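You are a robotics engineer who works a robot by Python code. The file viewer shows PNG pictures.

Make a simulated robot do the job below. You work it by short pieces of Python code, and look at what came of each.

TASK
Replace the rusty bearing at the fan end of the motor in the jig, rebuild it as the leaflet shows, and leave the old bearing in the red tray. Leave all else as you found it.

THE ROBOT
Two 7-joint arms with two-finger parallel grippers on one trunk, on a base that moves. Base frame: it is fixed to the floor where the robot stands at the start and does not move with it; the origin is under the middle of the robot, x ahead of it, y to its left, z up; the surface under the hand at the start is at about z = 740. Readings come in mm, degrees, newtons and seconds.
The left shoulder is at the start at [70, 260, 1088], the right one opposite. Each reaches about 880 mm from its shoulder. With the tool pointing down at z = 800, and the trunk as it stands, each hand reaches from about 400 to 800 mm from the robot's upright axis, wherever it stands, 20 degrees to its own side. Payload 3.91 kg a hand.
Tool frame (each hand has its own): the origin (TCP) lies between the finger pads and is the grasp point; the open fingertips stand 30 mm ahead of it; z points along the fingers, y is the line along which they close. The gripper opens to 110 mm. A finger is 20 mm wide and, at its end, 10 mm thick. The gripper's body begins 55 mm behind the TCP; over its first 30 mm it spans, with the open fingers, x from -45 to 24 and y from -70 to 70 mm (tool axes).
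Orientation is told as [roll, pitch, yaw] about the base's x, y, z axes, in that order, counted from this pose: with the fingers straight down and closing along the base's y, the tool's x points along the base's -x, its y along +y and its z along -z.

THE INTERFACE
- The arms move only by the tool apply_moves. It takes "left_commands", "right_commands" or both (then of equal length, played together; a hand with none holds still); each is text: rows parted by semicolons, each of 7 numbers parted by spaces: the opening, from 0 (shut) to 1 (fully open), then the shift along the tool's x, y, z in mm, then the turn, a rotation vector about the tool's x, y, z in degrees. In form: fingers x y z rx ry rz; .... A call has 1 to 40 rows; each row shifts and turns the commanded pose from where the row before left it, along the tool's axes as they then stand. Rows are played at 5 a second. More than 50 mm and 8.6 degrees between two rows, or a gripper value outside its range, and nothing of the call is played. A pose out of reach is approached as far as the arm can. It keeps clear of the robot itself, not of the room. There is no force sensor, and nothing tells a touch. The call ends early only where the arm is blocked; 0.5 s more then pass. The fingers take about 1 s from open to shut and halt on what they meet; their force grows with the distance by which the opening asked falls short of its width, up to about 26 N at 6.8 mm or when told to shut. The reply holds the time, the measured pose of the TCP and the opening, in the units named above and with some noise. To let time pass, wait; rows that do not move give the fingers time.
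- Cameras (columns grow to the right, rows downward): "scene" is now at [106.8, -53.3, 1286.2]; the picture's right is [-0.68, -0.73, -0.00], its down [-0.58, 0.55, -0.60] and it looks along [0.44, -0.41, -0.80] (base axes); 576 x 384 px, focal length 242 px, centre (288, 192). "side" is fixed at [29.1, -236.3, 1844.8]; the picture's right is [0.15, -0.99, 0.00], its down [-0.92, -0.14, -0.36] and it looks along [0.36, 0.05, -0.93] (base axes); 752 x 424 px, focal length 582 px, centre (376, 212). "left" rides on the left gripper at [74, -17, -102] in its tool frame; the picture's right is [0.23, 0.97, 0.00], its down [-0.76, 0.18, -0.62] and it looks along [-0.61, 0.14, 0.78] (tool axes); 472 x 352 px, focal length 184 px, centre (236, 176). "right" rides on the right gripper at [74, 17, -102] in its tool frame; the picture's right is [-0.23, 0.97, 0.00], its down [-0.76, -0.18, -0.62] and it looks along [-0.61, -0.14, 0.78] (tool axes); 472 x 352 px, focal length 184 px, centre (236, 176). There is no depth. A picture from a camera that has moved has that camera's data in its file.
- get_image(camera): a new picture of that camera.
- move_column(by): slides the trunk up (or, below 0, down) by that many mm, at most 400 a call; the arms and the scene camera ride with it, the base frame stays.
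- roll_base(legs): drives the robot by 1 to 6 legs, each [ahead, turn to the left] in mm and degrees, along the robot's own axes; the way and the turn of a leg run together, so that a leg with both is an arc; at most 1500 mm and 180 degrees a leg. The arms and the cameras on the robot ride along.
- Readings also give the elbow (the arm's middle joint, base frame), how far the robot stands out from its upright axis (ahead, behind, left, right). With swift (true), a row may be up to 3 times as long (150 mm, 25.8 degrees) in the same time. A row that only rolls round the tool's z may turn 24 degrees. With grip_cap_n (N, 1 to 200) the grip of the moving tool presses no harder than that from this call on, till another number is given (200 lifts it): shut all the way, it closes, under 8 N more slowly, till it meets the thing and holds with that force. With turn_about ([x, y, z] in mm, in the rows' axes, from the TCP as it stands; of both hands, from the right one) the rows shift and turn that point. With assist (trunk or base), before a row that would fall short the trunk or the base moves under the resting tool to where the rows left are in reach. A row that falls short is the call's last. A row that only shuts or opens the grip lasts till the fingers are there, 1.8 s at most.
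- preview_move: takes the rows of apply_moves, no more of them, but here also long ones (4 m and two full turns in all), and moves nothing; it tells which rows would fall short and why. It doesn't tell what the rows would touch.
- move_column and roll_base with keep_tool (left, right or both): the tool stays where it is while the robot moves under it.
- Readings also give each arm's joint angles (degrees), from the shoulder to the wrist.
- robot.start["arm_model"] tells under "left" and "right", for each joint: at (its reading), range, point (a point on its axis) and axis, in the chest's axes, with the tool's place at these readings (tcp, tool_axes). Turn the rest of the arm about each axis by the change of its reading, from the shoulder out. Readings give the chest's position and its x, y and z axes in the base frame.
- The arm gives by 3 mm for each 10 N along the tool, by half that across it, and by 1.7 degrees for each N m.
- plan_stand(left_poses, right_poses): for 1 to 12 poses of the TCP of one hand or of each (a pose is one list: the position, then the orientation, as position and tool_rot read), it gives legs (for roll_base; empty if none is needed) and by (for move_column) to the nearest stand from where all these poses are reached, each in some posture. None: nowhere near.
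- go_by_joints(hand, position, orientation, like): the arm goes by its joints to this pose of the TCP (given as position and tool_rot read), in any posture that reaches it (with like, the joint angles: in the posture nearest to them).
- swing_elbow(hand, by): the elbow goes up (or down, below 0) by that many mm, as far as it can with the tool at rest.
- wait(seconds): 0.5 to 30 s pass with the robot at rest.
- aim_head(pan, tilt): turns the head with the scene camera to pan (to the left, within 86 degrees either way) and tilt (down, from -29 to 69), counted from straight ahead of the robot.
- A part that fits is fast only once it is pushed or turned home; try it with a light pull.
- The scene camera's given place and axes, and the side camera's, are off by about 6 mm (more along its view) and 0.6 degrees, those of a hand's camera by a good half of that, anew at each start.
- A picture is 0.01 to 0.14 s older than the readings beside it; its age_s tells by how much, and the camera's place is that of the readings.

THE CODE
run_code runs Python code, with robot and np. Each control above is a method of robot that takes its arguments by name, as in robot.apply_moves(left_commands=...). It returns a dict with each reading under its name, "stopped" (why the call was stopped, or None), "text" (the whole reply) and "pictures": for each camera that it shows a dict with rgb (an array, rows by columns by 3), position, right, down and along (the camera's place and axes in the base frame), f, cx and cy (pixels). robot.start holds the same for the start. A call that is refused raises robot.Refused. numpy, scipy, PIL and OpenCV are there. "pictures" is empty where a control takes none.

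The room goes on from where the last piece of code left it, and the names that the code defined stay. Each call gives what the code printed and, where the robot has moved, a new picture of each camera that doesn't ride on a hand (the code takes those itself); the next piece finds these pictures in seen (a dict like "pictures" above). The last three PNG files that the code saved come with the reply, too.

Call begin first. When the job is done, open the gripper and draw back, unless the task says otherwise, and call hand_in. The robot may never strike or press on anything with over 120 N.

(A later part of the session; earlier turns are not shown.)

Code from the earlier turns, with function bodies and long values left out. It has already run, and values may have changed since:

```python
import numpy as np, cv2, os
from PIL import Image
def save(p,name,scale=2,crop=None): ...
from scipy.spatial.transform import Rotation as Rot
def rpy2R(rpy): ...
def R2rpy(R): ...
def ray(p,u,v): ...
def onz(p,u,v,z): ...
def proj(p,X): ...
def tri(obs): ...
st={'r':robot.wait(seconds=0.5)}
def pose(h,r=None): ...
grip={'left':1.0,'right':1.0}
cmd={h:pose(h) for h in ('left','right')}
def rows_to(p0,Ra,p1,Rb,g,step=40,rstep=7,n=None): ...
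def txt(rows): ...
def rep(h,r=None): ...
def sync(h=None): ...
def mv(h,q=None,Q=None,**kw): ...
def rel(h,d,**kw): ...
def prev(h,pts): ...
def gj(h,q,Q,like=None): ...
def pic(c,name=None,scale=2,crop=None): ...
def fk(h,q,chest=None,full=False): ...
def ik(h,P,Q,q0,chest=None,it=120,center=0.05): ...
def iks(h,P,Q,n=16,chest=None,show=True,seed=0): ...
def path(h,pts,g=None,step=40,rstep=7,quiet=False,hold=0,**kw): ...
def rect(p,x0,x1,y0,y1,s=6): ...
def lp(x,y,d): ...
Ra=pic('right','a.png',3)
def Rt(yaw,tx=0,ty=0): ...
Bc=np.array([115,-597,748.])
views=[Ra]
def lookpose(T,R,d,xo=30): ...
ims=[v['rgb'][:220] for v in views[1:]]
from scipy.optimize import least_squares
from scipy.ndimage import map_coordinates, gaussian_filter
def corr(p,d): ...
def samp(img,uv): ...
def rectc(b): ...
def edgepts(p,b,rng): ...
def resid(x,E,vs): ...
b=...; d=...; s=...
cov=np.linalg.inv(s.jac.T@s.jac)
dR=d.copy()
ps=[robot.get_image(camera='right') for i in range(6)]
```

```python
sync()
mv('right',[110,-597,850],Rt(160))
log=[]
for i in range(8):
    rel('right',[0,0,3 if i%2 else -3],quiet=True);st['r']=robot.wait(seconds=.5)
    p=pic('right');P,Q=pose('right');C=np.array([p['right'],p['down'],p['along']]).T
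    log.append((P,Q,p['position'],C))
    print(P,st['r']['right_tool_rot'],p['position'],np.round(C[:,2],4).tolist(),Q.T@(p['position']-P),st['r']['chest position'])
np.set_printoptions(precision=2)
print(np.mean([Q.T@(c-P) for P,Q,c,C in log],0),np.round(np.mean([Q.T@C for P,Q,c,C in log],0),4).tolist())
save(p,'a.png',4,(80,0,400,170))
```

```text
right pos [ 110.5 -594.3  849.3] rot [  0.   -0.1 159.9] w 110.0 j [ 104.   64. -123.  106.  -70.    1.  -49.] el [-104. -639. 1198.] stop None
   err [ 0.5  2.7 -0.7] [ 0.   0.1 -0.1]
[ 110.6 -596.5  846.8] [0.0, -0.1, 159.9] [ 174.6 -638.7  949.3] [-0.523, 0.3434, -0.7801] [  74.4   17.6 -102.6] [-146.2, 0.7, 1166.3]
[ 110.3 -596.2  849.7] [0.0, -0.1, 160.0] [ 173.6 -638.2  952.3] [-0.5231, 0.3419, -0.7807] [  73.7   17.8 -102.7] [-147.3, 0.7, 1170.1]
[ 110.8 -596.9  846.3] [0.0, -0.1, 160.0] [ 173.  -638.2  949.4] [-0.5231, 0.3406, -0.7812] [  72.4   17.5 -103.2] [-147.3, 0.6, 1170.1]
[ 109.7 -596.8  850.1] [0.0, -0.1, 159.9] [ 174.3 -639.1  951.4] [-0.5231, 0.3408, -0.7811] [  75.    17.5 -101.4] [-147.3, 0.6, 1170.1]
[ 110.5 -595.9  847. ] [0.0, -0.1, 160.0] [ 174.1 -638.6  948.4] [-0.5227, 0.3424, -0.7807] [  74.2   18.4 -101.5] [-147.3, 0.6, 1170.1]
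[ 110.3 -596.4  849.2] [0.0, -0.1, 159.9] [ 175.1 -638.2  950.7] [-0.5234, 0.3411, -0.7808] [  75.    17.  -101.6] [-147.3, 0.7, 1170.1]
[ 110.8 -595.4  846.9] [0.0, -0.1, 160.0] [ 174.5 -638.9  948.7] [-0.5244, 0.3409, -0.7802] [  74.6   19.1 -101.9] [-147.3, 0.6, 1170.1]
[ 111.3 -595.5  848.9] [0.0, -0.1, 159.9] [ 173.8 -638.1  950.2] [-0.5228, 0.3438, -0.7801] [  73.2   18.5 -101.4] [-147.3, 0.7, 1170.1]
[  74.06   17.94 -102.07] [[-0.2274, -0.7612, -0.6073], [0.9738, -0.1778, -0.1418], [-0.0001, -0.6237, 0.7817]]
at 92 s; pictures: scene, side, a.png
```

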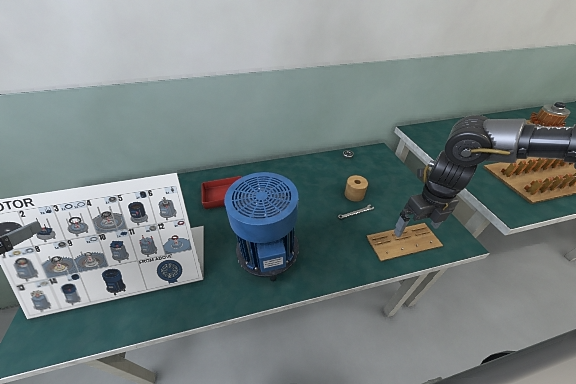

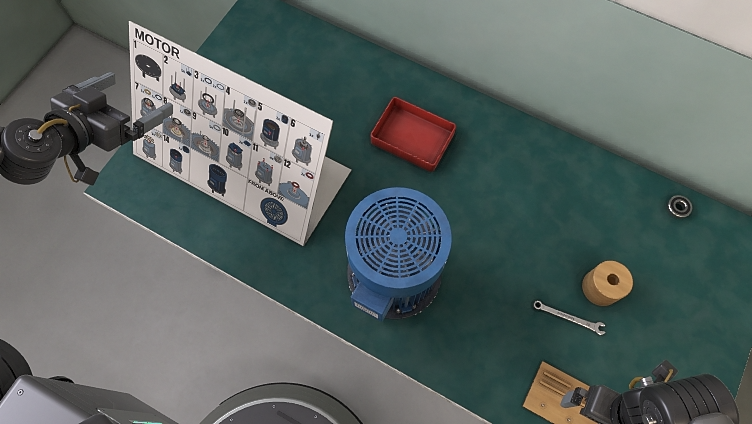

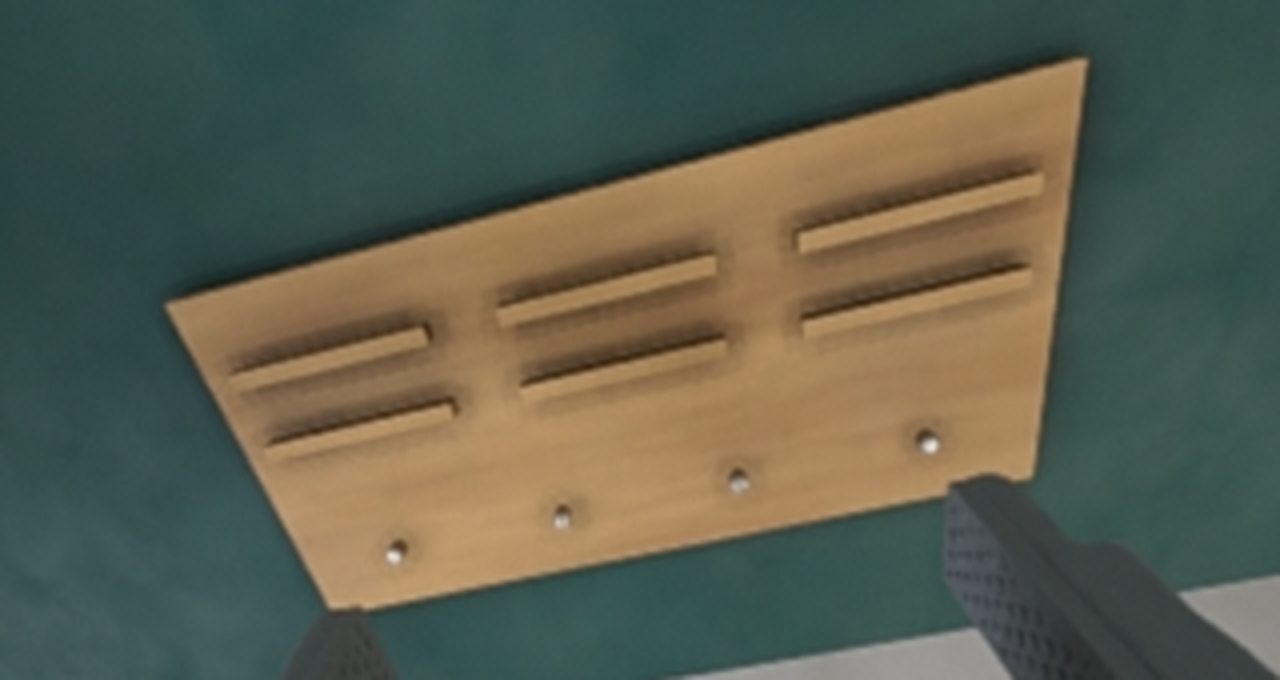

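```python
MR={'right':np.mean([Q.T@C for P,Q,c,C in log],0)};U,_,Vt=np.linalg.svd(MR['right']);MR['right']=U@Vt
MT={'right':np.array([74.1,17.3,-102.1]),'left':np.array([74.1,-17.3,-102.1])}
MR['left']=np.diag([1,-1,1])@MR['right']@np.diag([-1,1,1])
DC={'right':dR,'left':np.zeros(7)}
def raw(h,settle=True):
    if settle: st['r']=robot.wait(seconds=.5)
    p=robot.get_image(camera=h)['pictures'][h];P,Q=pose(h)
    C=np.array([p['right'],p['down'],p['along']],float).T
    Qm=Rot.from_matrix([Q,C@MR[h].T]).mean().as_matrix()
    Pm=0.68*P+0.32*(np.array(p['position'])-Qm@MT[h])
    q=dict(p);q['position']=Pm+Qm@MT[h];q['right'],q['down'],q['along']=(Qm@MR[h]).T;q['P']=Pm;q['Q']=Qm;q['cmd']=cmd[h];q['h']=h;q['w']=st['r'][h+'_width']
    return q
def shot(h,name=None,scale=3,crop=None):
    q=raw(h);c=corr(q,DC[h]);c['raw']=q
    if name: save(c,name,scale,crop)
    return c
cv=[corr(v,dR) for v in views]
pegs=[]
for u,v in [(586/3,399/3),(686/3,379/3),(794/3,356/3),(907/3,333/3)]:
    X=onz(cv[0],u,v,754)
    for it in range(3):
        obs=[]
        for p in cv:
            uv=proj(p,X)
            if not(6<uv[0]<466 and 6<uv[1]<170):continue
            i,j=int(uv[1]),int(uv[0]);w=p['rgb'][i-4:i+5,j-4:j+5,2].astype(float);w=np.clip(w-(0.5*w.max()+0.5*np.median(w)),0,None)
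            yy,xx=np.mgrid[i-4:i+5,j-4:j+5]+.5
            obs.append((p,(w*xx).sum()/w.sum(),(w*yy).sum()/w.sum()))
        X,res=tri(obs)
    print(X,np.abs(res).mean());pegs.append(X)
path('right',[([130,-560,1080],None)],quiet=True)
Cw=np.array([320,-232,991.])
cs=[]
for yaw in (160,250,70):
    R=Rt(yaw);mv('right',lookpose(Cw,R,90,30),R);cs.append(shot('right'))
Image.fromarray(np.vstack([c['rgb'][:200] for c in cs])).resize((944,1200),Image.LANCZOS).save('a.png')
```

```text
[ 125.6  -522.51  752.59] 0.3083333333333333
[ 108.21 -569.2   752.47] 0.38846153846153847
[  90.72 -616.37  752.99] 0.49615384615384617
[  73.25 -663.15  752.92] 0.425
right pos [ 292.7 -222.5 1080.7] rot [ -0.1   0.  159.9] w 110.0 j [ 129.    7. -113.  100.  -65.   35.    3.] el [ 110. -383. 1397.] stop None
   err [ 0.89 -0.76 -0.3 ] [ 0.09 -0.03 -0.1 ]
right pos [ 310.  -260.6 1081.6] rot [   0.2    0.  -110.1] w 110.0 j [ 135.    6. -128.   98.  -52.   39.  -89.] el [  91. -379. 1419.] stop None
   err [ 0.26 -0.41  0.6 ] [-0.07 -0.19 -0.1 ]
STOPPED None [('right hand out of reach, approached as far as the arm can', 'row 15 (row 15: joint 3, 7 at its end (1 is at the shoulder); short by 1.0 mm and 6.0 degrees)')]
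right pos [ 319.9 -227.7 1081.5] rot [  0.4   0.  -11.9] w 110.0 j [ 143.   -6. -146.   97.  -22.   46. -173.] el [  81. -301. 1453.] stop None
Traceback (most recent call last):
  File "code22", line 36, in <module>
    R=Rt(yaw);mv('right',lookpose(Cw,R,90,30),R);cs.append(shot('right'))
              ~~^^^^^^^^^^^^^^^^^^^^^^^^^^^^^^^^
  File "code3", line 45, in mv
    def mv(h,q=None,Q=None,**kw): return path(h,[(q,Q)],**kw)
                                         ~~~~^^^^^^^^^^^^^^^^
  File "code6", line 41, in path
    print('STOPPED',r['stopped'],[(k,r[k]) for k in bad]);rep(h);sync(h);raise RuntimeError('move ended early')
                                                                         ^^^^^^^^^^^^^^^^^^^^^^^^^^^^^^^^^^^^^^
RuntimeError: move ended early
at 105 s; pictures: scene, side
```

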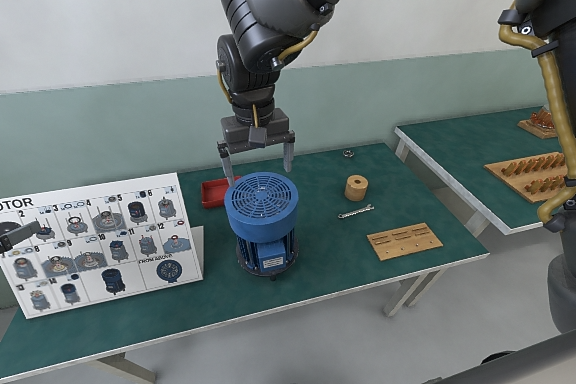

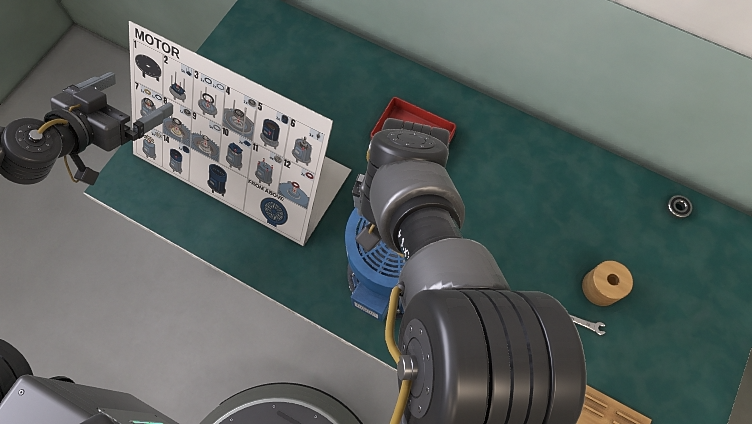

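```python
cs.append(shot('right'));sync()
R=Rt(70);path('right',[([310,-240,1081],Rt(260)),([310,-240,1081],Rt(160)),(lookpose(Cw,R,90,30),R)]);cs.append(shot('right'))
Image.fromarray(np.vstack([np.hstack([c['rgb'][:220] for c in cs[i:i+2]]) for i in (0,2)])).resize((1888,880),Image.LANCZOS).save('a.png')
```

```text
right pos [ 332.  -205.8 1081.2] rot [-0.1  0.4 69.6] w 110.0 j [ 125.    1. -112.   87.  -72.   36.   86.] el [ 137. -356. 1376.] stop None
   err [ 1.74 -1.99  0.2 ] [-0.41  0.04 -0.4 ]
at 115 s; pictures: scene, side, a.png
```

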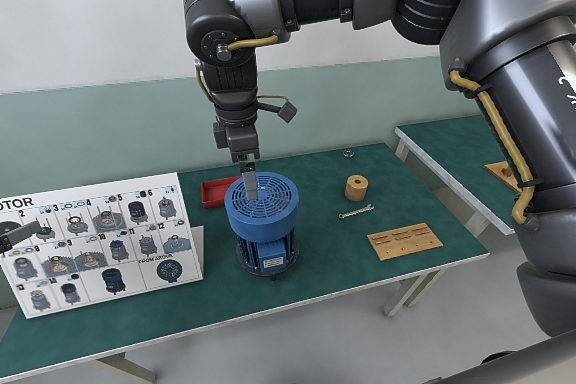

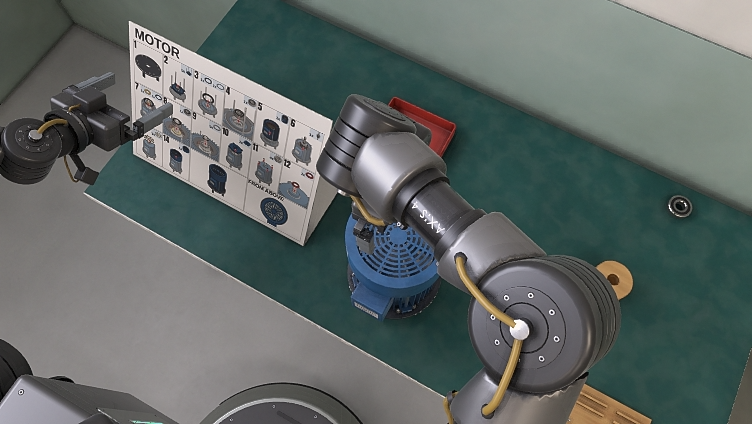

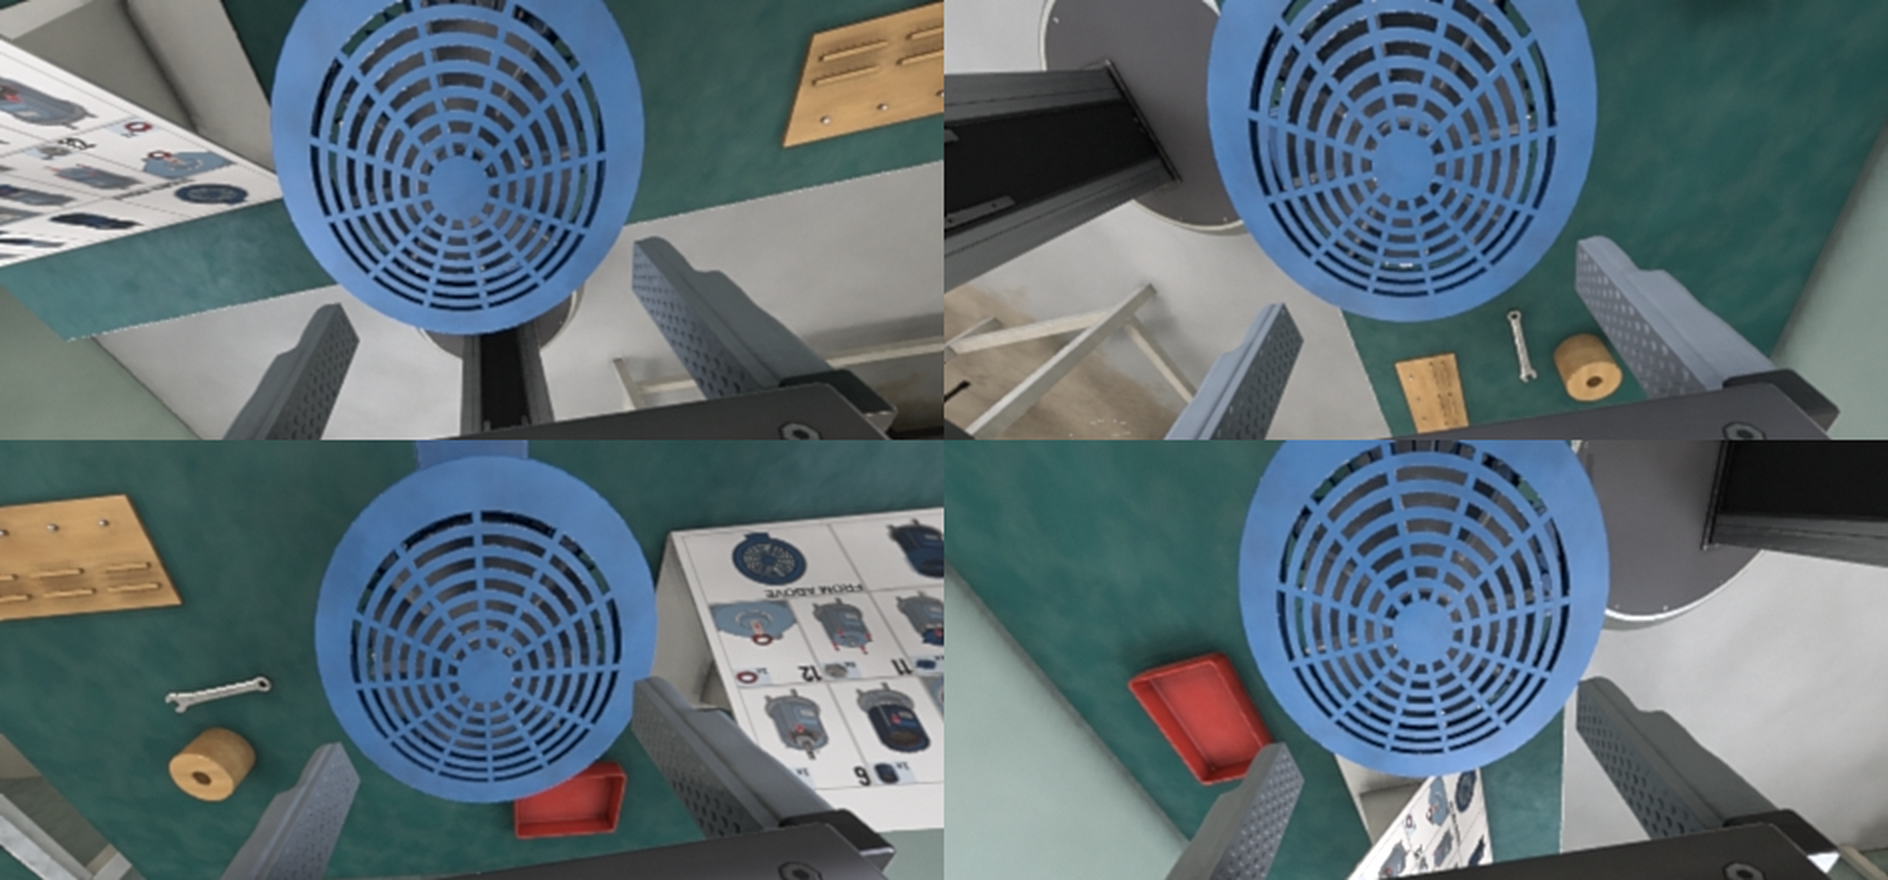

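```python
def circ(c,r,n=72,a0=0,a1=360):
    a=np.radians(np.linspace(a0,a1,n,endpoint=(a1-a0<360)));return np.array(c,float)+r*np.c_[np.cos(a),np.sin(a),0*a]
def cedges(p,c,r,feat,rng,thr,n=72,sign=1):
    img=feat(p['rgb'].astype(float));uv=proj(p,circ(c,r,n));uv2=proj(p,circ(c,r+.5,n));out=[]
    H,W=img.shape
    tg=np.roll(uv,-1,0)-np.roll(uv,1,0);tg/=np.linalg.norm(tg,axis=1)[:,None]
    s=np.arange(-rng,rng+.01,.25)
    for u,u2,t in zip(uv,uv2,tg):
        if not(rng+1<u[0]<W-rng-1 and rng+1<u[1]<H-rng-1):continue
        nn=np.array([t[1],-t[0]]);nn*=np.sign(nn@(u2-u))
        v=sign*np.mean([samp(img,u+s[:,None]*nn+t*o) for o in (-.7,0,.7)],0)
        g=-np.gradient(v);i=g.argmax()
        if v[max(i-6,0)]-v[min(i+6,len(v)-1)]<thr or i<2 or i>len(s)-3: continue
        w=np.clip(g-0.5*g[i],0,None)*(abs(s-s[i])<1.5)
        out.append(u+nn*(w@s)/w.sum())
    return np.array(out).reshape(-1,2)
def backz(p,uv,z):
    D=p['along']+np.outer(uv[:,0]-p['cx'],p['right'])/p['f']+np.outer(uv[:,1]-p['cy'],p['down'])/p['f']
    return p['position']+D*((z-p['position'][2])/D[:,2])[:,None]
def cfit(vs,x0,feat,rngs=(8,4,3),thr=15,free=(0,1,2,3),sign=1,n=72,quiet=False):
    x=np.array(x0,float);free=list(free)
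    for rng in rngs:
        E=[cedges(p,x[:3],x[3],feat,rng,thr,n,sign) for p in vs]
        def f(y):
            z=x.copy();z[free]=y
            return np.concatenate([np.linalg.norm(backz(p,e,z[2])[:,:2]-z[:2],axis=1)-z[3] for p,e in zip(vs,E)])
        s=least_squares(f,x[free],loss='cauchy',f_scale=.4);x[free]=s.x
    if not quiet: print('fit',x,'n',[len(e) for e in E],'med res',np.median(abs(s.fun)))
    return x
def overlay(p,curves,name=None,scale=4,crop=None,center=None,half=60):
    if center is not None:
        u,v=proj(p,center);crop=(int(u-half),int(v-half),int(u-half)+2*half,int(v-half)+2*half)
    crop=crop or (0,0,p['rgb'].shape[1],p['rgb'].shape[0])
    im=Image.fromarray(p['rgb']).crop(crop);im=np.array(im.resize((int(im.width*scale),int(im.height*scale)),Image.BICUBIC))
    cols=[(255,0,0),(255,255,0),(0,255,0),(255,0,255),(0,255,255),(255,128,0)]
    for k,c in enumerate(curves):
        for u in (proj(p,np.atleast_2d(c))-crop[:2])*scale:
            if np.all(abs(u)<1e4): cv2.circle(im,(int(u[0]),int(u[1])),1,cols[k%6],-1)
    if name: Image.fromarray(im).save(name)
    return im
def tile(ims,name,cols=3):
    H=max(i.shape[0] for i in ims);W=max(i.shape[1] for i in ims);rows=(len(ims)+cols-1)//cols
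    out=np.zeros((H*rows,W*min(cols,len(ims)),3),np.uint8)
    for k,i in enumerate(ims): out[k//cols*H:k//cols*H+i.shape[0],k%cols*W:k%cols*W+i.shape[1]]=i
    Image.fromarray(out).save(name)
blue=lambda a:a[...,2]-0.5*(a[...,0]+a[...,1])
X,res=tri([(cs[0],229,94),(cs[1],(1405-944)/2,81),(cs[2],242,(677-440)/2),(cs[3],(1423-944)/2,(633-440)/2)]);print(X,res)
cowl=cfit(cs,[*X,82],blue)
sync()
path('right',[([300,-380,1080],Rt(70)),([260,-400,930],Rt(70))])
c=shot('right');overlay(c,[circ(cowl[:3]-[0,0,k],cowl[3]) for k in (0,60)],'a.png',3)
```

```text
[ 320.4  -225.92  994.69] [array([-0.5, -0.4]), array([-0.4,  0.8]), array([ 0.3, -0.1]), array([-0.1, -0.2])]
fit [ 319.9  -226.07  996.21   82.83] n [56, 52, 66, 56] med res 0.39738600613721786
right pos [ 260.4 -399.6  932.3] rot [-0.2 -0.3 70.3] w 110.0 j [ 114.   29. -124.  106.  -63.   14.   75.] el [  82. -528. 1291.] stop None
   err [0.4 0.4 2.3] [ 0.21 -0.29  0.3 ]
at 118 s; pictures: scene, side, a.png
```

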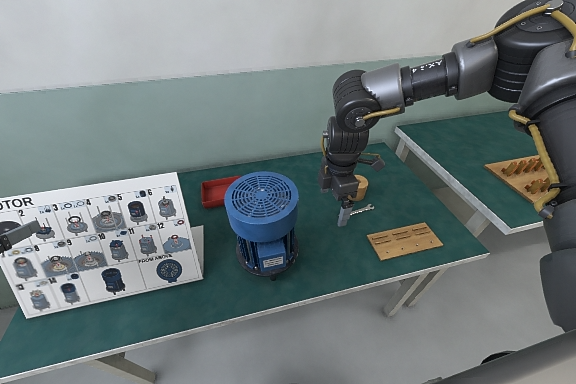

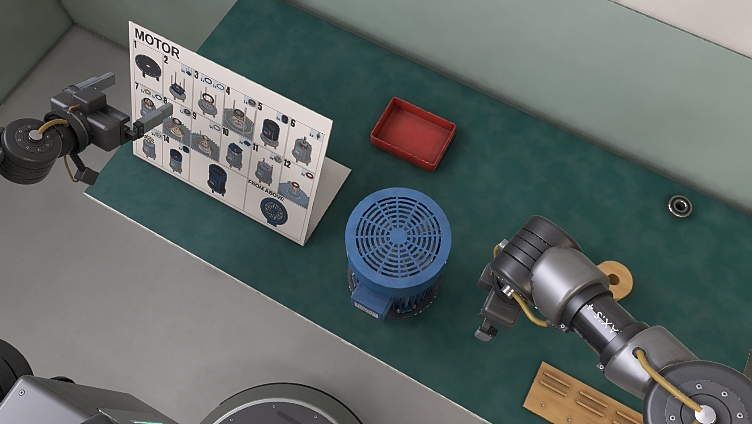

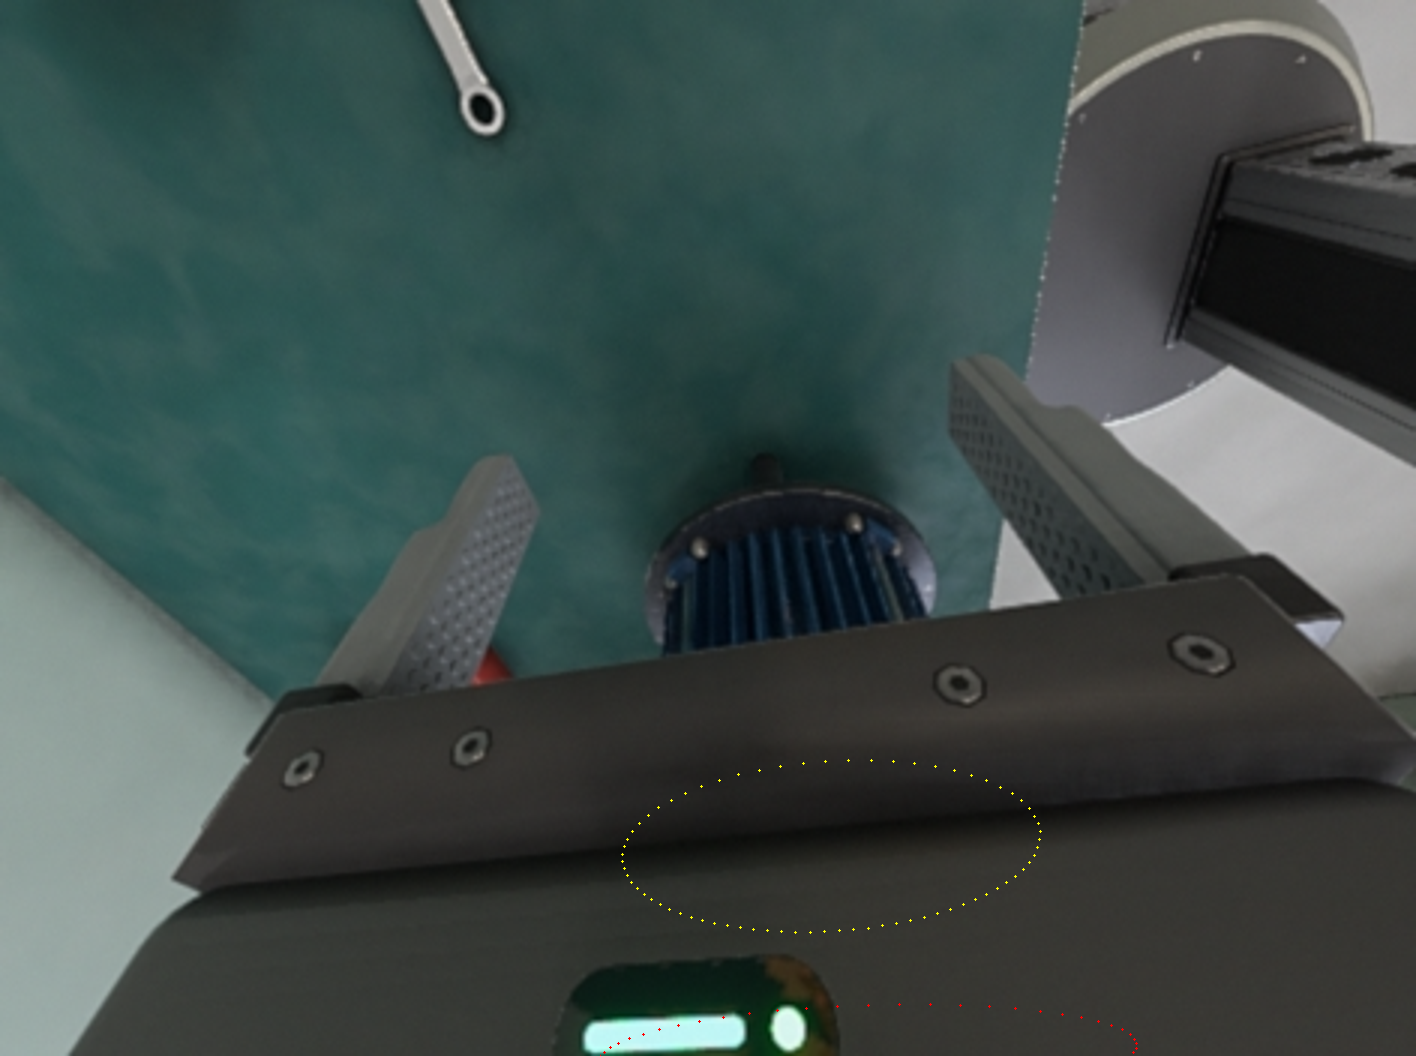

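```python
sync()
print(np.array(st['r']['chest position']))
R=Rt(70,0,-40);print(R[:,2]);
prev('right',[([262,-385,960],R)])
mv('right',[262,-385,960],R)
c=shot('right');overlay(c,[circ(cowl[:3]-[0,0,k],cowl[3]) for k in (0,60)],'a.png',3)
```

```text
[-146.9    1.3 1167.2]
[ 0.22  0.6  -0.77]
every row is in reach
right pos [ 263.7 -384.   957.2] rot [  0.  -39.9  70.2] w 110.0 j [ 105.   52. -115.  107.  -40.   26.   64.] el [ -24. -616. 1222.] stop None
   err [ 1.7  1.  -2.8] [-0.09  0.03  0.2 ]
at 120 s; pictures: scene, side, a.png
```

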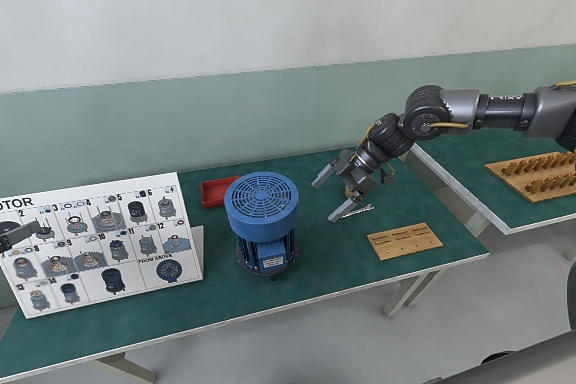

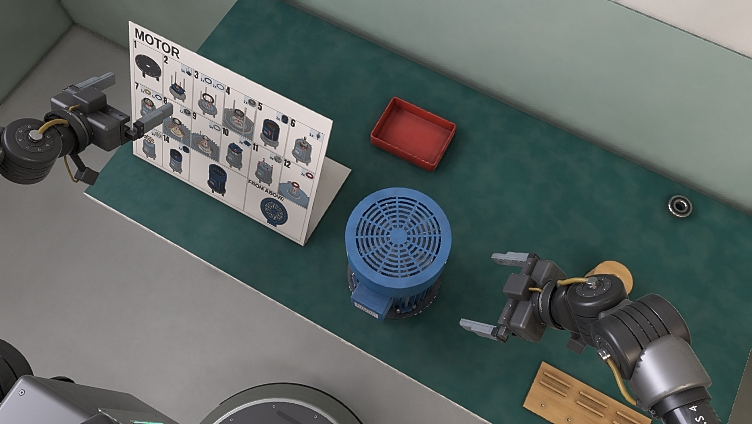

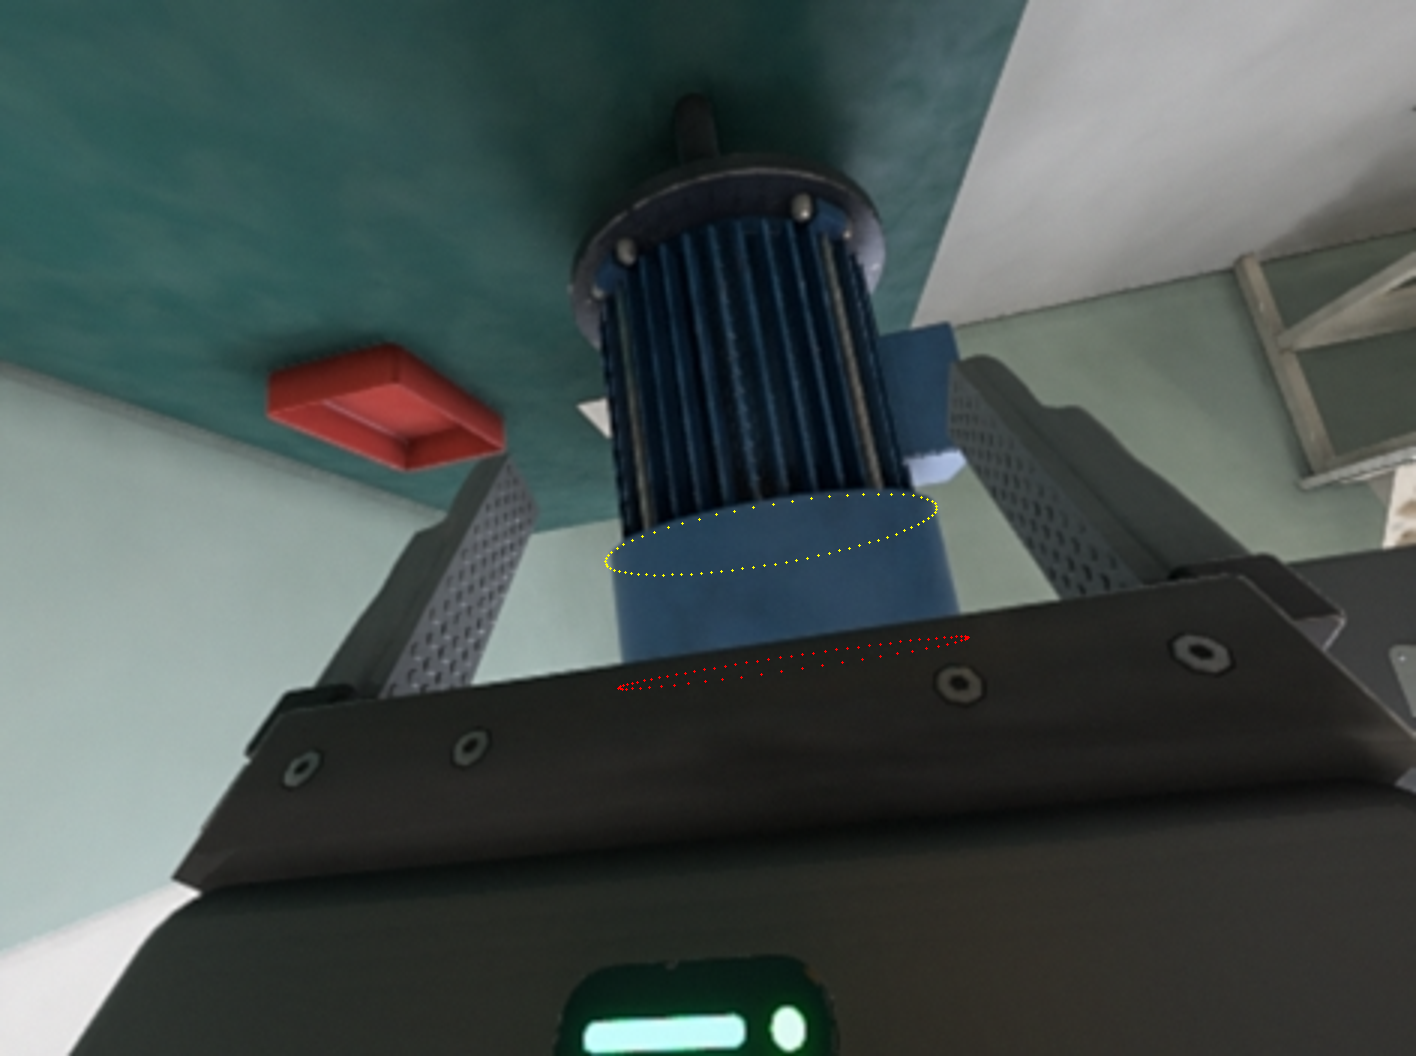

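```python
low=cfit([c],[*cowl[:2],935.5,cowl[3]],lambda a:a.sum(2)/3,rngs=(3,2),thr=12,free=(2,))
cowl_side=c
path('right',[([240,-450,1080],Rt(70))])
sync()
iks('left',[340,-180,1090],[0,0,250],n=10)
prev('left',[([440,200,1120],[0,-30,-20]),([400,50,1120],[0,0,-80]),([350,-130,1100],[0,0,-110])])
prev('left',[([440,200,1120],[0,-30,-20]),([400,50,1120],[0,0,40]),([380,0,1120],[0,0,140]),([350,-130,1100],[0,0,-110])])
```

```text
fit [ 319.9  -226.07  934.22   82.83] n [17] med res 0.34241755808754704
right pos [ 241.3 -448.7 1077.6] rot [ 0.3  0.  69.7] w 110.0 j [ 131.   34. -124.  103.  -74.   31.   64.] el [  11. -533. 1372.] stop None
   err [ 1.3  1.3 -2.4] [ 0.1   0.28 -0.3 ]
   [ 128.   -5. -115.   83.  -67.   41.   87.] margin 17 elbow [ 274.   63. 1388.]
every row is in reach
left hand would fall short: row 5, 6, 7, 8, 9, 10, 11, 12, 13, 14, 15, 16, 17, 18, 19, 20, 21, 22 (row 5: joint 5, 7 at its end (1 is at the shoulder); short by 20.0 mm and 9.0 degrees; another posture of the arm reaches the last pose; with assist the robot looks for a place from which the rows are in reach)
at 122 s; pictures: scene, side
```

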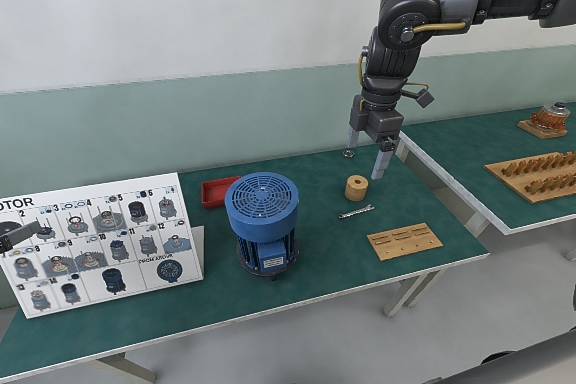

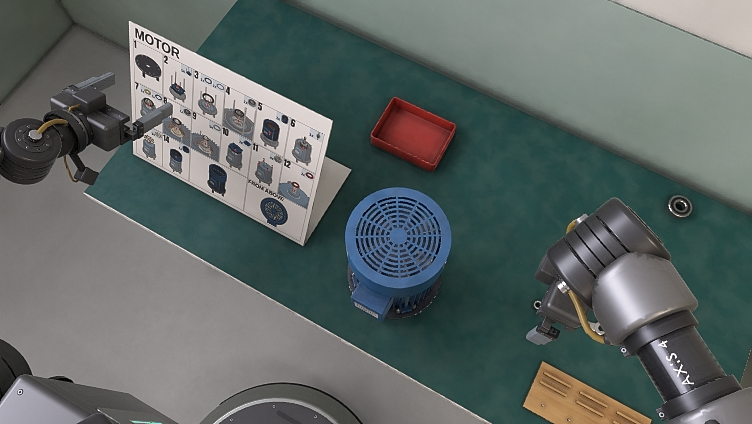

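```python
def err(h):
    P,Q=pose(h);return np.r_[P-cmd[h][0],np.degrees(Rot.from_matrix(Q@cmd[h][1].T).as_rotvec())]
st['r']=robot.wait(seconds=1);sync()
path('left',[([440,200,1120],[0,-30,-20]),([400,50,1120],[0,0,-80]),([350,-130,1100],[0,0,-110])])
for i in range(3): st['r']=robot.wait(seconds=.5);print(err('left'),err('right'),st['r']['chest position'])
Cw=cowl[:3];lv=[]
for yaw,tx,ty,d in [(250,0,0,110),(250,0,-25,120),(250,0,20,120),(200,0,0,100),(160,0,0,110),(160,20,0,120),(110,0,0,110),(70,0,0,110),(160,-20,0,120),(250,0,0,90),(300,0,0,110)]:
    R=Rt(yaw,tx,ty)
    try: mv('left',lookpose(Cw,R,d,15),R,quiet=True)
    except RuntimeError: pass
    e0=err('left');lv.append(raw('left'));print(e0,err('left'),st['r']['chest position'])
rep('left')
tile([v['rgb'][:220] for v in lv],'a.png')
```

```text
left pos [ 352.9 -130.2 1095.2] rot [  -0.3    0.3 -109.9] w 110.2 j [ 130.    2. -117.   90.  -65.   40.   87.] el [ 283.  109. 1401.] stop None
   err [ 2.9 -0.2 -4.8] [0.38 0.18 0.1 ]
[ 2.6  -0.4  -4.9   0.38  0.18  0.1 ] [ 0.1  -0.2  -0.1   0.09 -0.03 -0.  ] [-148.0, 0.1, 1167.1]
[ 2.5  -0.5  -4.9   0.38  0.18  0.1 ] [-0.3  -0.4  -0.7   0.09 -0.03 -0.  ] [-148.1, -0.1, 1167.1]
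[ 2.5  -0.5  -4.9   0.38  0.18  0.1 ] [-0.3  -0.4  -0.6   0.09 -0.03 -0.  ] [-148.1, -0.2, 1167.1]
[ 3.13 -0.24 -3.51  0.38  0.18  0.1 ] [ 2.13 -0.84 -3.01  0.38  0.18  0.1 ] [-148.1, -0.2, 1167.1]
[ 2.61  0.19 -2.41  0.41 -0.34  0.28] [ 2.71  0.39 -2.41  0.41 -0.34  0.28] [-146.8, -0.6, 1168.0]
STOPPED None [('left hand out of reach, approached as far as the arm can', "row 5 (row 5: the arm would meet the robot's body; short by 11.0 mm and 6.0 degrees)")]
left pos [ 317.9 -244.  1103.1] rot [  -0.1    2.  -109.9] w 110.2 j [ 129.  -18. -119.   66.  -69.   51.   83.] el [ 221.   -8. 1377.] stop None
[0. 0. 0. 0. 0. 0.] [0.5 0.5 0.2 0.  0.  0. ] [-146.3, -0.5, 1167.2]
[-1.4  -0.4   1.69 -0.07  0.19  0.1 ] [-1.3  -0.4   1.69 -0.03  0.09  0.1 ] [-147.3, -1.0, 1169.5]
[-1.9   0.54  0.39 -0.09  0.03 -0.2 ] [-1.7   0.54  0.39 -0.09  0.03  0.1 ] [-147.5, -0.0, 1168.2]
STOPPED None [('left hand out of reach, approached as far as the arm can', "row 1 (row 1: the arm would meet the robot's body; short by 10.0 mm and 5.0 degrees)")]
left pos [ 301.5 -222.5 1106.9] rot [ -1.5  -0.1 160.1] w 110.2 j [ 138.  -16. -128.   81.  -44.   54.   12.] el [ 202.   16. 1424.] stop None
[0. 0. 0. 0. 0. 0.] [-0.2 -0.1  0.   0.   0.   0. ] [-146.4, -0.2, 1169.7]
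[ 0.83 -0.93  1.39  0.07 -0.19 -0.1 ] [ 0.93 -1.03  1.39  0.2  -0.25  0.1 ] [-147.7, -0.3, 1169.4]
[ 2.07 -1.33  0.69  0.09 -0.03  0.1 ] [ 1.87 -1.43  0.99 -0.16 -0.15  0.2 ] [-146.0, -0.9, 1167.4]
[ 1.76  0.27 -0.77 -0.16 -0.15  0.3 ] [ 1.56  0.07 -0.67 -0.16 -0.15  0.2 ] [-145.9, -0.7, 1167.4]
[ 1.33 -1.84  0.29 -0.03 -0.09  0.3 ] [ 1.43 -1.74  0.29 -0.16 -0.15  0.3 ] [-146.3, 0.0, 1169.2]
[ 1.7  -2.04 -1.01  0.    0.    0.3 ] [ 1.4  -1.94 -1.01  0.    0.    0.2 ] [-146.2, 0.1, 1169.2]
left pos [ 328.8 -241.  1105.2] rot [  0.    0.  -59.8] w 110.2 j [ 128.  -16. -117.   65.  -71.   48.  131.] el [ 236.   -3. 1377.] stop None
at 156 s; pictures: scene, side, a.png
```

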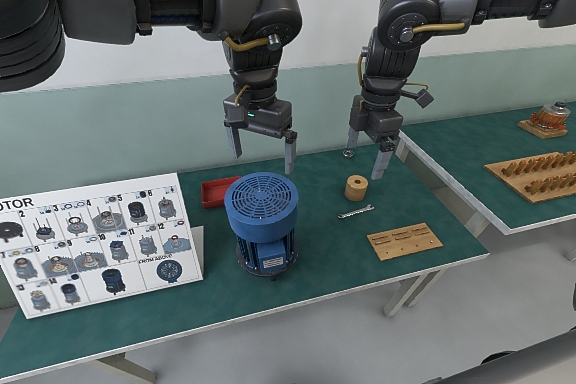

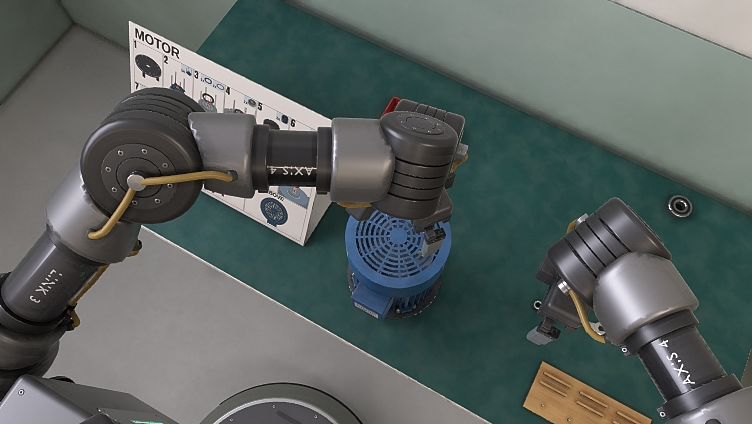

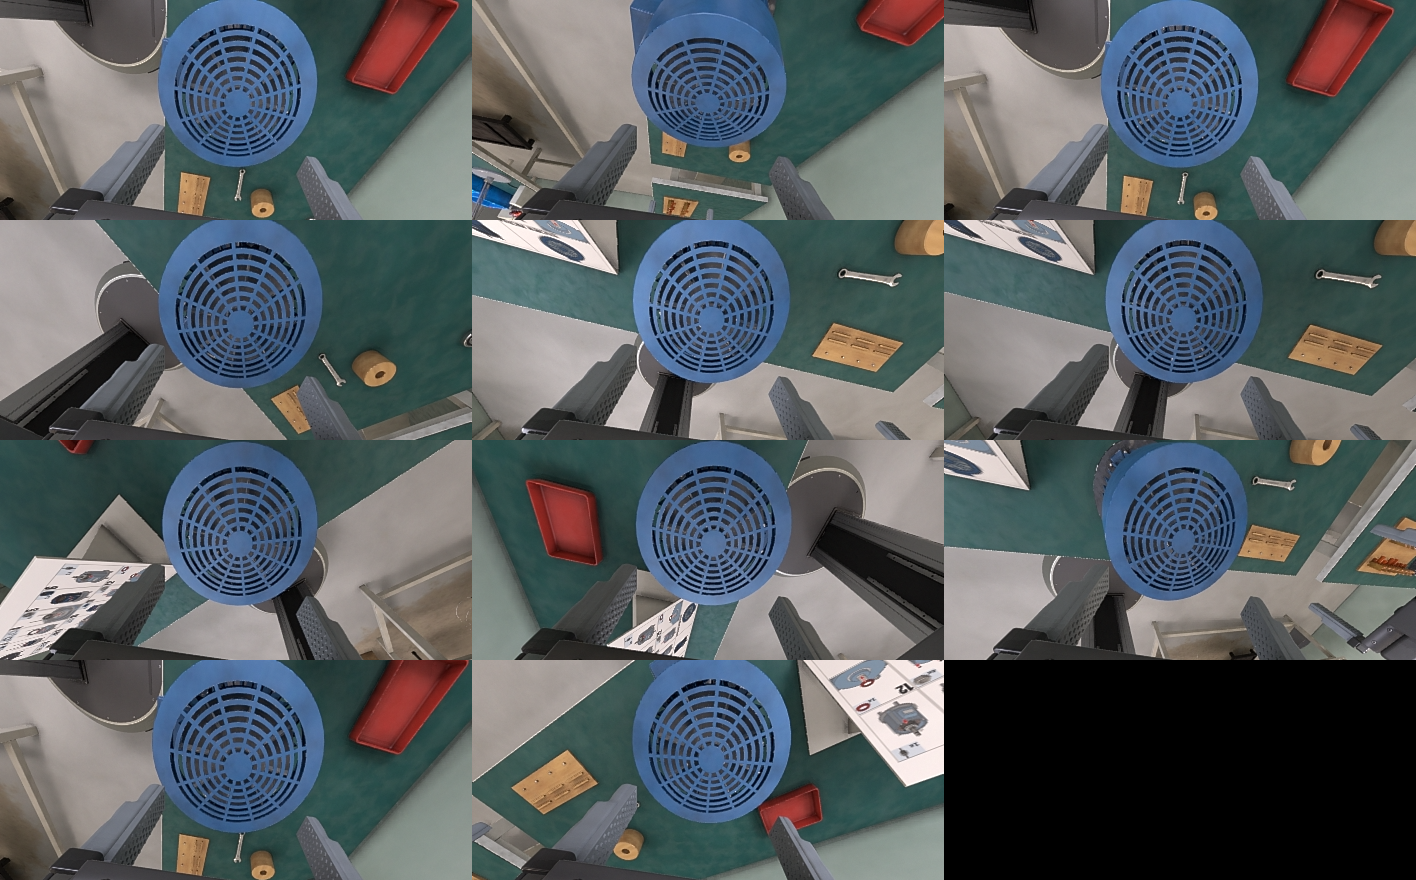

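```python
def rimpts(p,x,rng):
    e=cedges(p,x[:3],x[3],blue,rng,18)
    X=backz(p,e,x[2]);n=X[:,:2]-x[:2]
    keep=np.einsum('ij,ij->i',n,p['position'][:2]-X[:,:2])<0
    return e[keep]
rv=[c['raw'] for c in cs]
x=np.r_[cowl,b,dR,np.zeros(7)]
for rng in (9,5,3,3):
    cw,bb,d1,d2=x[:4],x[4:10],x[10:17],x[17:24]
    E1=[rimpts(corr(p,d1),cw,rng) for p in rv];E2=[rimpts(corr(p,d2),cw,rng) for p in lv]
    B1=[edgepts(corr(p,d1),bb,4) for p in views];B2=[edgepts(corr(p,d2),bb,max(rng,3)) for p in lv]
    def f(x):
        cw,bb,d1,d2=x[:4],x[4:10],x[10:17],x[17:24];r=[]
        for vs,E,d in ((rv,E1,d1),(lv,E2,d2)):
            for p,e in zip(vs,E): r.append(np.linalg.norm(backz(corr(p,d),e,cw[2])[:,:2]-cw[:2],axis=1)-cw[3])
        r.append(resid(np.r_[bb,d1],B1,views));r.append(resid(np.r_[bb,d2],B2,lv))
        return np.concatenate(r+[[x[16]*20,x[23]*20]])
    s=least_squares(f,x,loss='soft_l1',f_scale=.5);x=s.x
    print(x[:4],x[4:10],x[10:17],x[17:],np.sqrt(np.mean(s.fun**2)),[len(e) for e in B2])
DC['right'],DC['left']=x[10:17].copy(),x[17:].copy();cowl=x[:4].copy();b=x[4:10].copy()
for p in rv: cfit([corr(p,DC['right'])],cowl,blue,rngs=(3,),free=(0,1,3))
for p in lv: cfit([corr(p,DC['left'])],cowl,blue,rngs=(3,),free=(0,1,3))
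```

```text
[ 319.9  -225.88  997.54   83.12] [ 124.82 -602.82  746.44  -20.63   91.06  212.16] [-6.22  1.1   5.8   0.27  0.35  0.01 -0.  ] [-1.97 -4.52  0.45 -0.3   0.52 -0.06 -0.  ] 0.5355011654599185 [30, 28, 27, 20, 54, 55, 0, 0, 55, 28, 56]
[ 319.91 -225.88  997.6    83.11] [ 124.81 -602.83  746.46  -20.65   91.07  212.17] [-6.21  1.14  5.77  0.28  0.33  0.03 -0.  ] [-1.98 -4.47  0.43 -0.3   0.53 -0.06  0.  ] 0.48157242652658644 [30, 28, 26, 22, 53, 56, 0, 0, 56, 28, 56]
[ 319.91 -225.88  997.6    83.11] [ 124.81 -602.83  746.47  -20.66   91.06  212.16] [-6.22  1.14  5.78  0.28  0.33  0.04 -0.  ] [-1.99 -4.47  0.42 -0.3   0.53 -0.06  0.  ] 0.4706150062481651 [30, 29, 26, 22, 48, 56, 0, 0, 56, 28, 55]
[ 319.91 -225.88  997.6    83.11] [ 124.81 -602.83  746.47  -20.66   91.06  212.17] [-6.22  1.14  5.78  0.28  0.33  0.04 -0.  ] [-1.99 -4.47  0.43 -0.3   0.53 -0.06  0.  ] 0.47010412058928 [30, 29, 26, 22, 48, 56, 0, 0, 56, 28, 55]
fit [ 319.96 -226.37  997.6    82.83] n [56] med res 0.1842453474657333
fit [ 319.79 -226.41  997.6    83.51] n [52] med res 0.13426524452405886
fit [ 319.66 -225.33  997.6    83.14] n [65] med res 0.08954628055380454
fit [ 320.26 -226.14  997.6    83.01] n [56] med res 0.15803016599183906
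fit [ 319.58 -226.09  997.6    83.36] n [64] med res 0.07472729321644067
fit [ 319.67 -226.16  997.6    83.24] n [53] med res 0.15019868971414496
fit [ 320.42 -225.68  997.6    83.06] n [65] med res 0.07046487530386969
fit [ 319.84 -226.15  997.6    83.48] n [64] med res 0.10533321886259017
fit [ 320.25 -225.89  997.6    82.81] n [64] med res 0.0995485560809044
fit [ 319.24 -225.65  997.6    82.97] n [63] med res 0.09323628491257807
fit [ 319.73 -225.62  997.6    83.26] n [67] med res 0.13599492058411045
fit [ 320.01 -225.87  997.6    83.18] n [67] med res 0.1098275531730053
fit [ 320.74 -225.6   997.6    82.58] n [57] med res 0.12264431206202175
fit [ 320.14 -225.95  997.6    83.02] n [63] med res 0.08872081599636772
fit [ 319.23 -224.92  997.6    82.83] n [61] med res 0.07330764728436634
at 156 s; pictures: none, as the robot has not moved
```

```python
eu=np.array([np.cos(np.radians(-20)),np.sin(np.radians(-20)),0]);ev=np.array([-eu[1],eu[0],0]);ez=np.array([0,0,1.])
def check(r,hs):
    st['r']=r
    bad=[k for k in r if 'out of reach' in k or 'short' in k or 'block' in k]
    if r['stopped'] or bad:
        print('STOPPED',r['stopped'],[(k,r[k]) for k in bad])
        for h in hs: rep(h);sync(h)
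        raise RuntimeError('move ended early')
def both(L,Rr,n=None,step=40,g=None,quiet=False,hold=0,**kw):
    T={};ns=[]
    for h,(q,Q) in (('left',L),('right',Rr)):
        if g is not None: grip[h]=g
        q=cmd[h][0] if q is None else np.array(q,float);Q=cmd[h][1] if Q is None else Q
        T[h]=(q,Q);ns.append(len(rows_to(*cmd[h],q,Q,grip[h],step)))
    n=n or max(ns);rows={h:rows_to(*cmd[h],*T[h],grip[h],n=n)+[[grip[h],0,0,0,0,0,0]]*hold for h in T}
    for i in range(0,n+hold,40):
        check(robot.apply_moves(left_commands=txt(rows['left'][i:i+40]),right_commands=txt(rows['right'][i:i+40]),**kw),T)
    cmd.update(T)
    if not quiet:
        for h in T: print(h,pose(h)[0],'err',err(h),'w',st['r'][h+'_width'])
def brel(dl,dr=None,**kw):
    dr=dl if dr is None else dr
    both((cmd['left'][0]+dl,None),(cmd['right'][0]+dr,None),**kw)
def meas(h):
    q=raw(h);return q['P'],q['Q']
def fix(h,n=1,quiet=True):
    # free air only: re-base the commanded pose on the measured one and go to the target again
    T=cmd[h]
    for i in range(n):
        cmd[h]=meas(h);mv(h,*T,quiet=True)
    if not quiet: st['r']=robot.wait(seconds=.5);print(h,'fixed err',err(h))
M=np.array([*cowl[:2],0])
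path('left',[(M+110*ev+1100*ez,Rt(250))],g=70/110)
both((M+110*ev+1060*ez,Rt(250)),(M-110*ev+1060*ez,Rt(70)),g=70/110)
fix('left',quiet=False);fix('right',quiet=False)
both((M+105*ev+981*ez,Rt(250)),(M-105*ev+981*ez,Rt(70)),step=20)
rep('left');rep('right')
tile([shot('left')['rgb'],shot('right')['rgb']],'a.png')
```

```text
left pos [ 358.6 -123.5 1099.4] rot [   0.1   -0.1 -109.8] w 70.2 j [ 133.    2. -122.   92.  -59.   42.   89.] el [ 276.  116. 1413.] stop None
   err [ 1.07 -0.99 -0.6 ] [-0.13 -0.06  0.2 ]
left [ 359.  -124.2 1059.7] err [ 1.47 -1.69 -0.3  -0.26 -0.12  0.5 ] w 70.2
right [ 283.9 -329.6 1060.8] err [ 1.61 -0.36  0.8   0.03 -0.22 -0.  ] w 70.1
left fixed err [-1.33 -0.29  0.7  -0.19  0.07 -0.3 ]
right fixed err [-0.19  0.24 -0.4   0.03 -0.22 -0.  ]
left [ 355.7 -127.4  981.8] err [-0.12 -0.19  0.8  -0.19  0.07 -0.3 ] w 70.2
right [ 282.7 -324.5  980.2] err [-1.3   0.05 -0.8   0.03 -0.22 -0.  ] w 70.1
left pos [ 355.7 -127.4  981.8] rot [   0.    -0.2 -110.3] w 70.2 j [ 121.    2. -125.   97.  -53.   28.   94.] el [ 314.   95. 1350.] stop None
right pos [ 282.7 -324.5  980.2] rot [-0.2 -0.1 70. ] w 70.1 j [ 117.   20. -118.  106.  -66.   20.   84.] el [ 111. -478. 1322.] stop None
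at 167 s; pictures: scene, side, a.png
```

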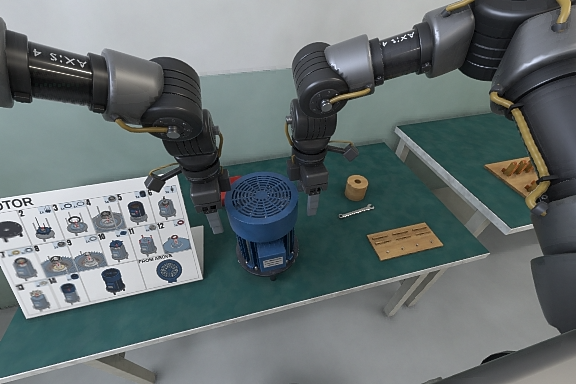

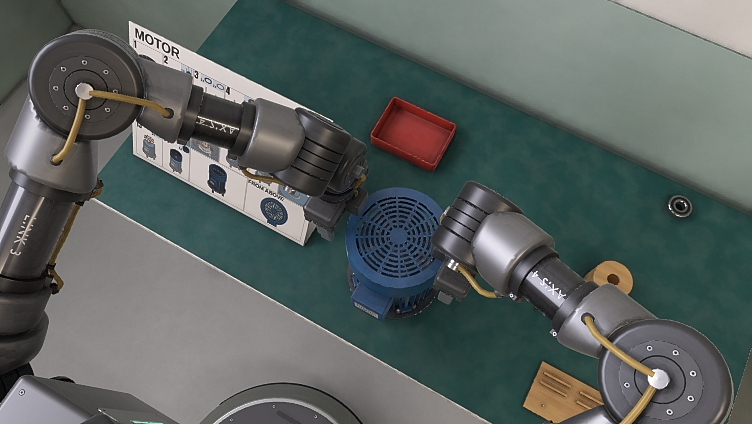

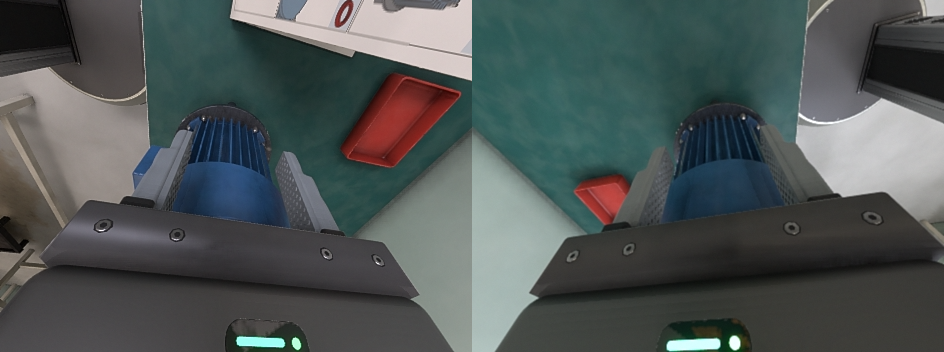

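```python
def sq(r,z=981,C=None,**kw):
    C=M if C is None else C
    both((C+r*ev+z*ez,Rt(250,0,-2)),(C-r*ev+z*ez,Rt(70,0,-2)),quiet=True,**kw)
    st['r']=robot.wait(seconds=.5)
    print(r,z,'L',(pose('left')[0]-C)@np.array([eu,ev,ez]).T,err('left')[3:],st['r']['left_width'],'R',(pose('right')[0]-C)@np.array([eu,ev,ez]).T,err('right')[3:],st['r']['right_width'])
for r_ in (92,88,86,84,82): sq(r_,step=5)
```

```text
92 981 L [ -0.41  92.62 981.6 ] [-0.13 -0.06 -0.3 ] 70.2 R [ -2.97 -93.9  981.5 ] [-0.16 -0.15  0.09] 70.1
88 981 L [ -1.2   88.93 982.1 ] [-0.13 -0.06 -0.3 ] 70.2 R [ -3.5  -89.84 980.3 ] [-0.13 -0.06  0.1 ] 70.1
86 981 L [ -1.62  86.86 981.7 ] [-0.13 -0.06 -0.3 ] 70.2 R [ -2.66 -86.87 981.1 ] [-0.13 -0.06  0.1 ] 70.1
84 981 L [ -1.21  84.88 981.3 ] [ 0.06 -0.13 -0.2 ] 70.2 R [ -2.22 -85.43 982.3 ] [-0.16 -0.15  0.09] 70.1
82 981 L [  0.61  84.27 980.5 ] [ 0.25 -0.2   0.2 ] 70.3 R [ -1.36 -84.59 980.5 ] [-0.35 -0.08 -0.41] 70.1
at 173 s; pictures: scene, side
```

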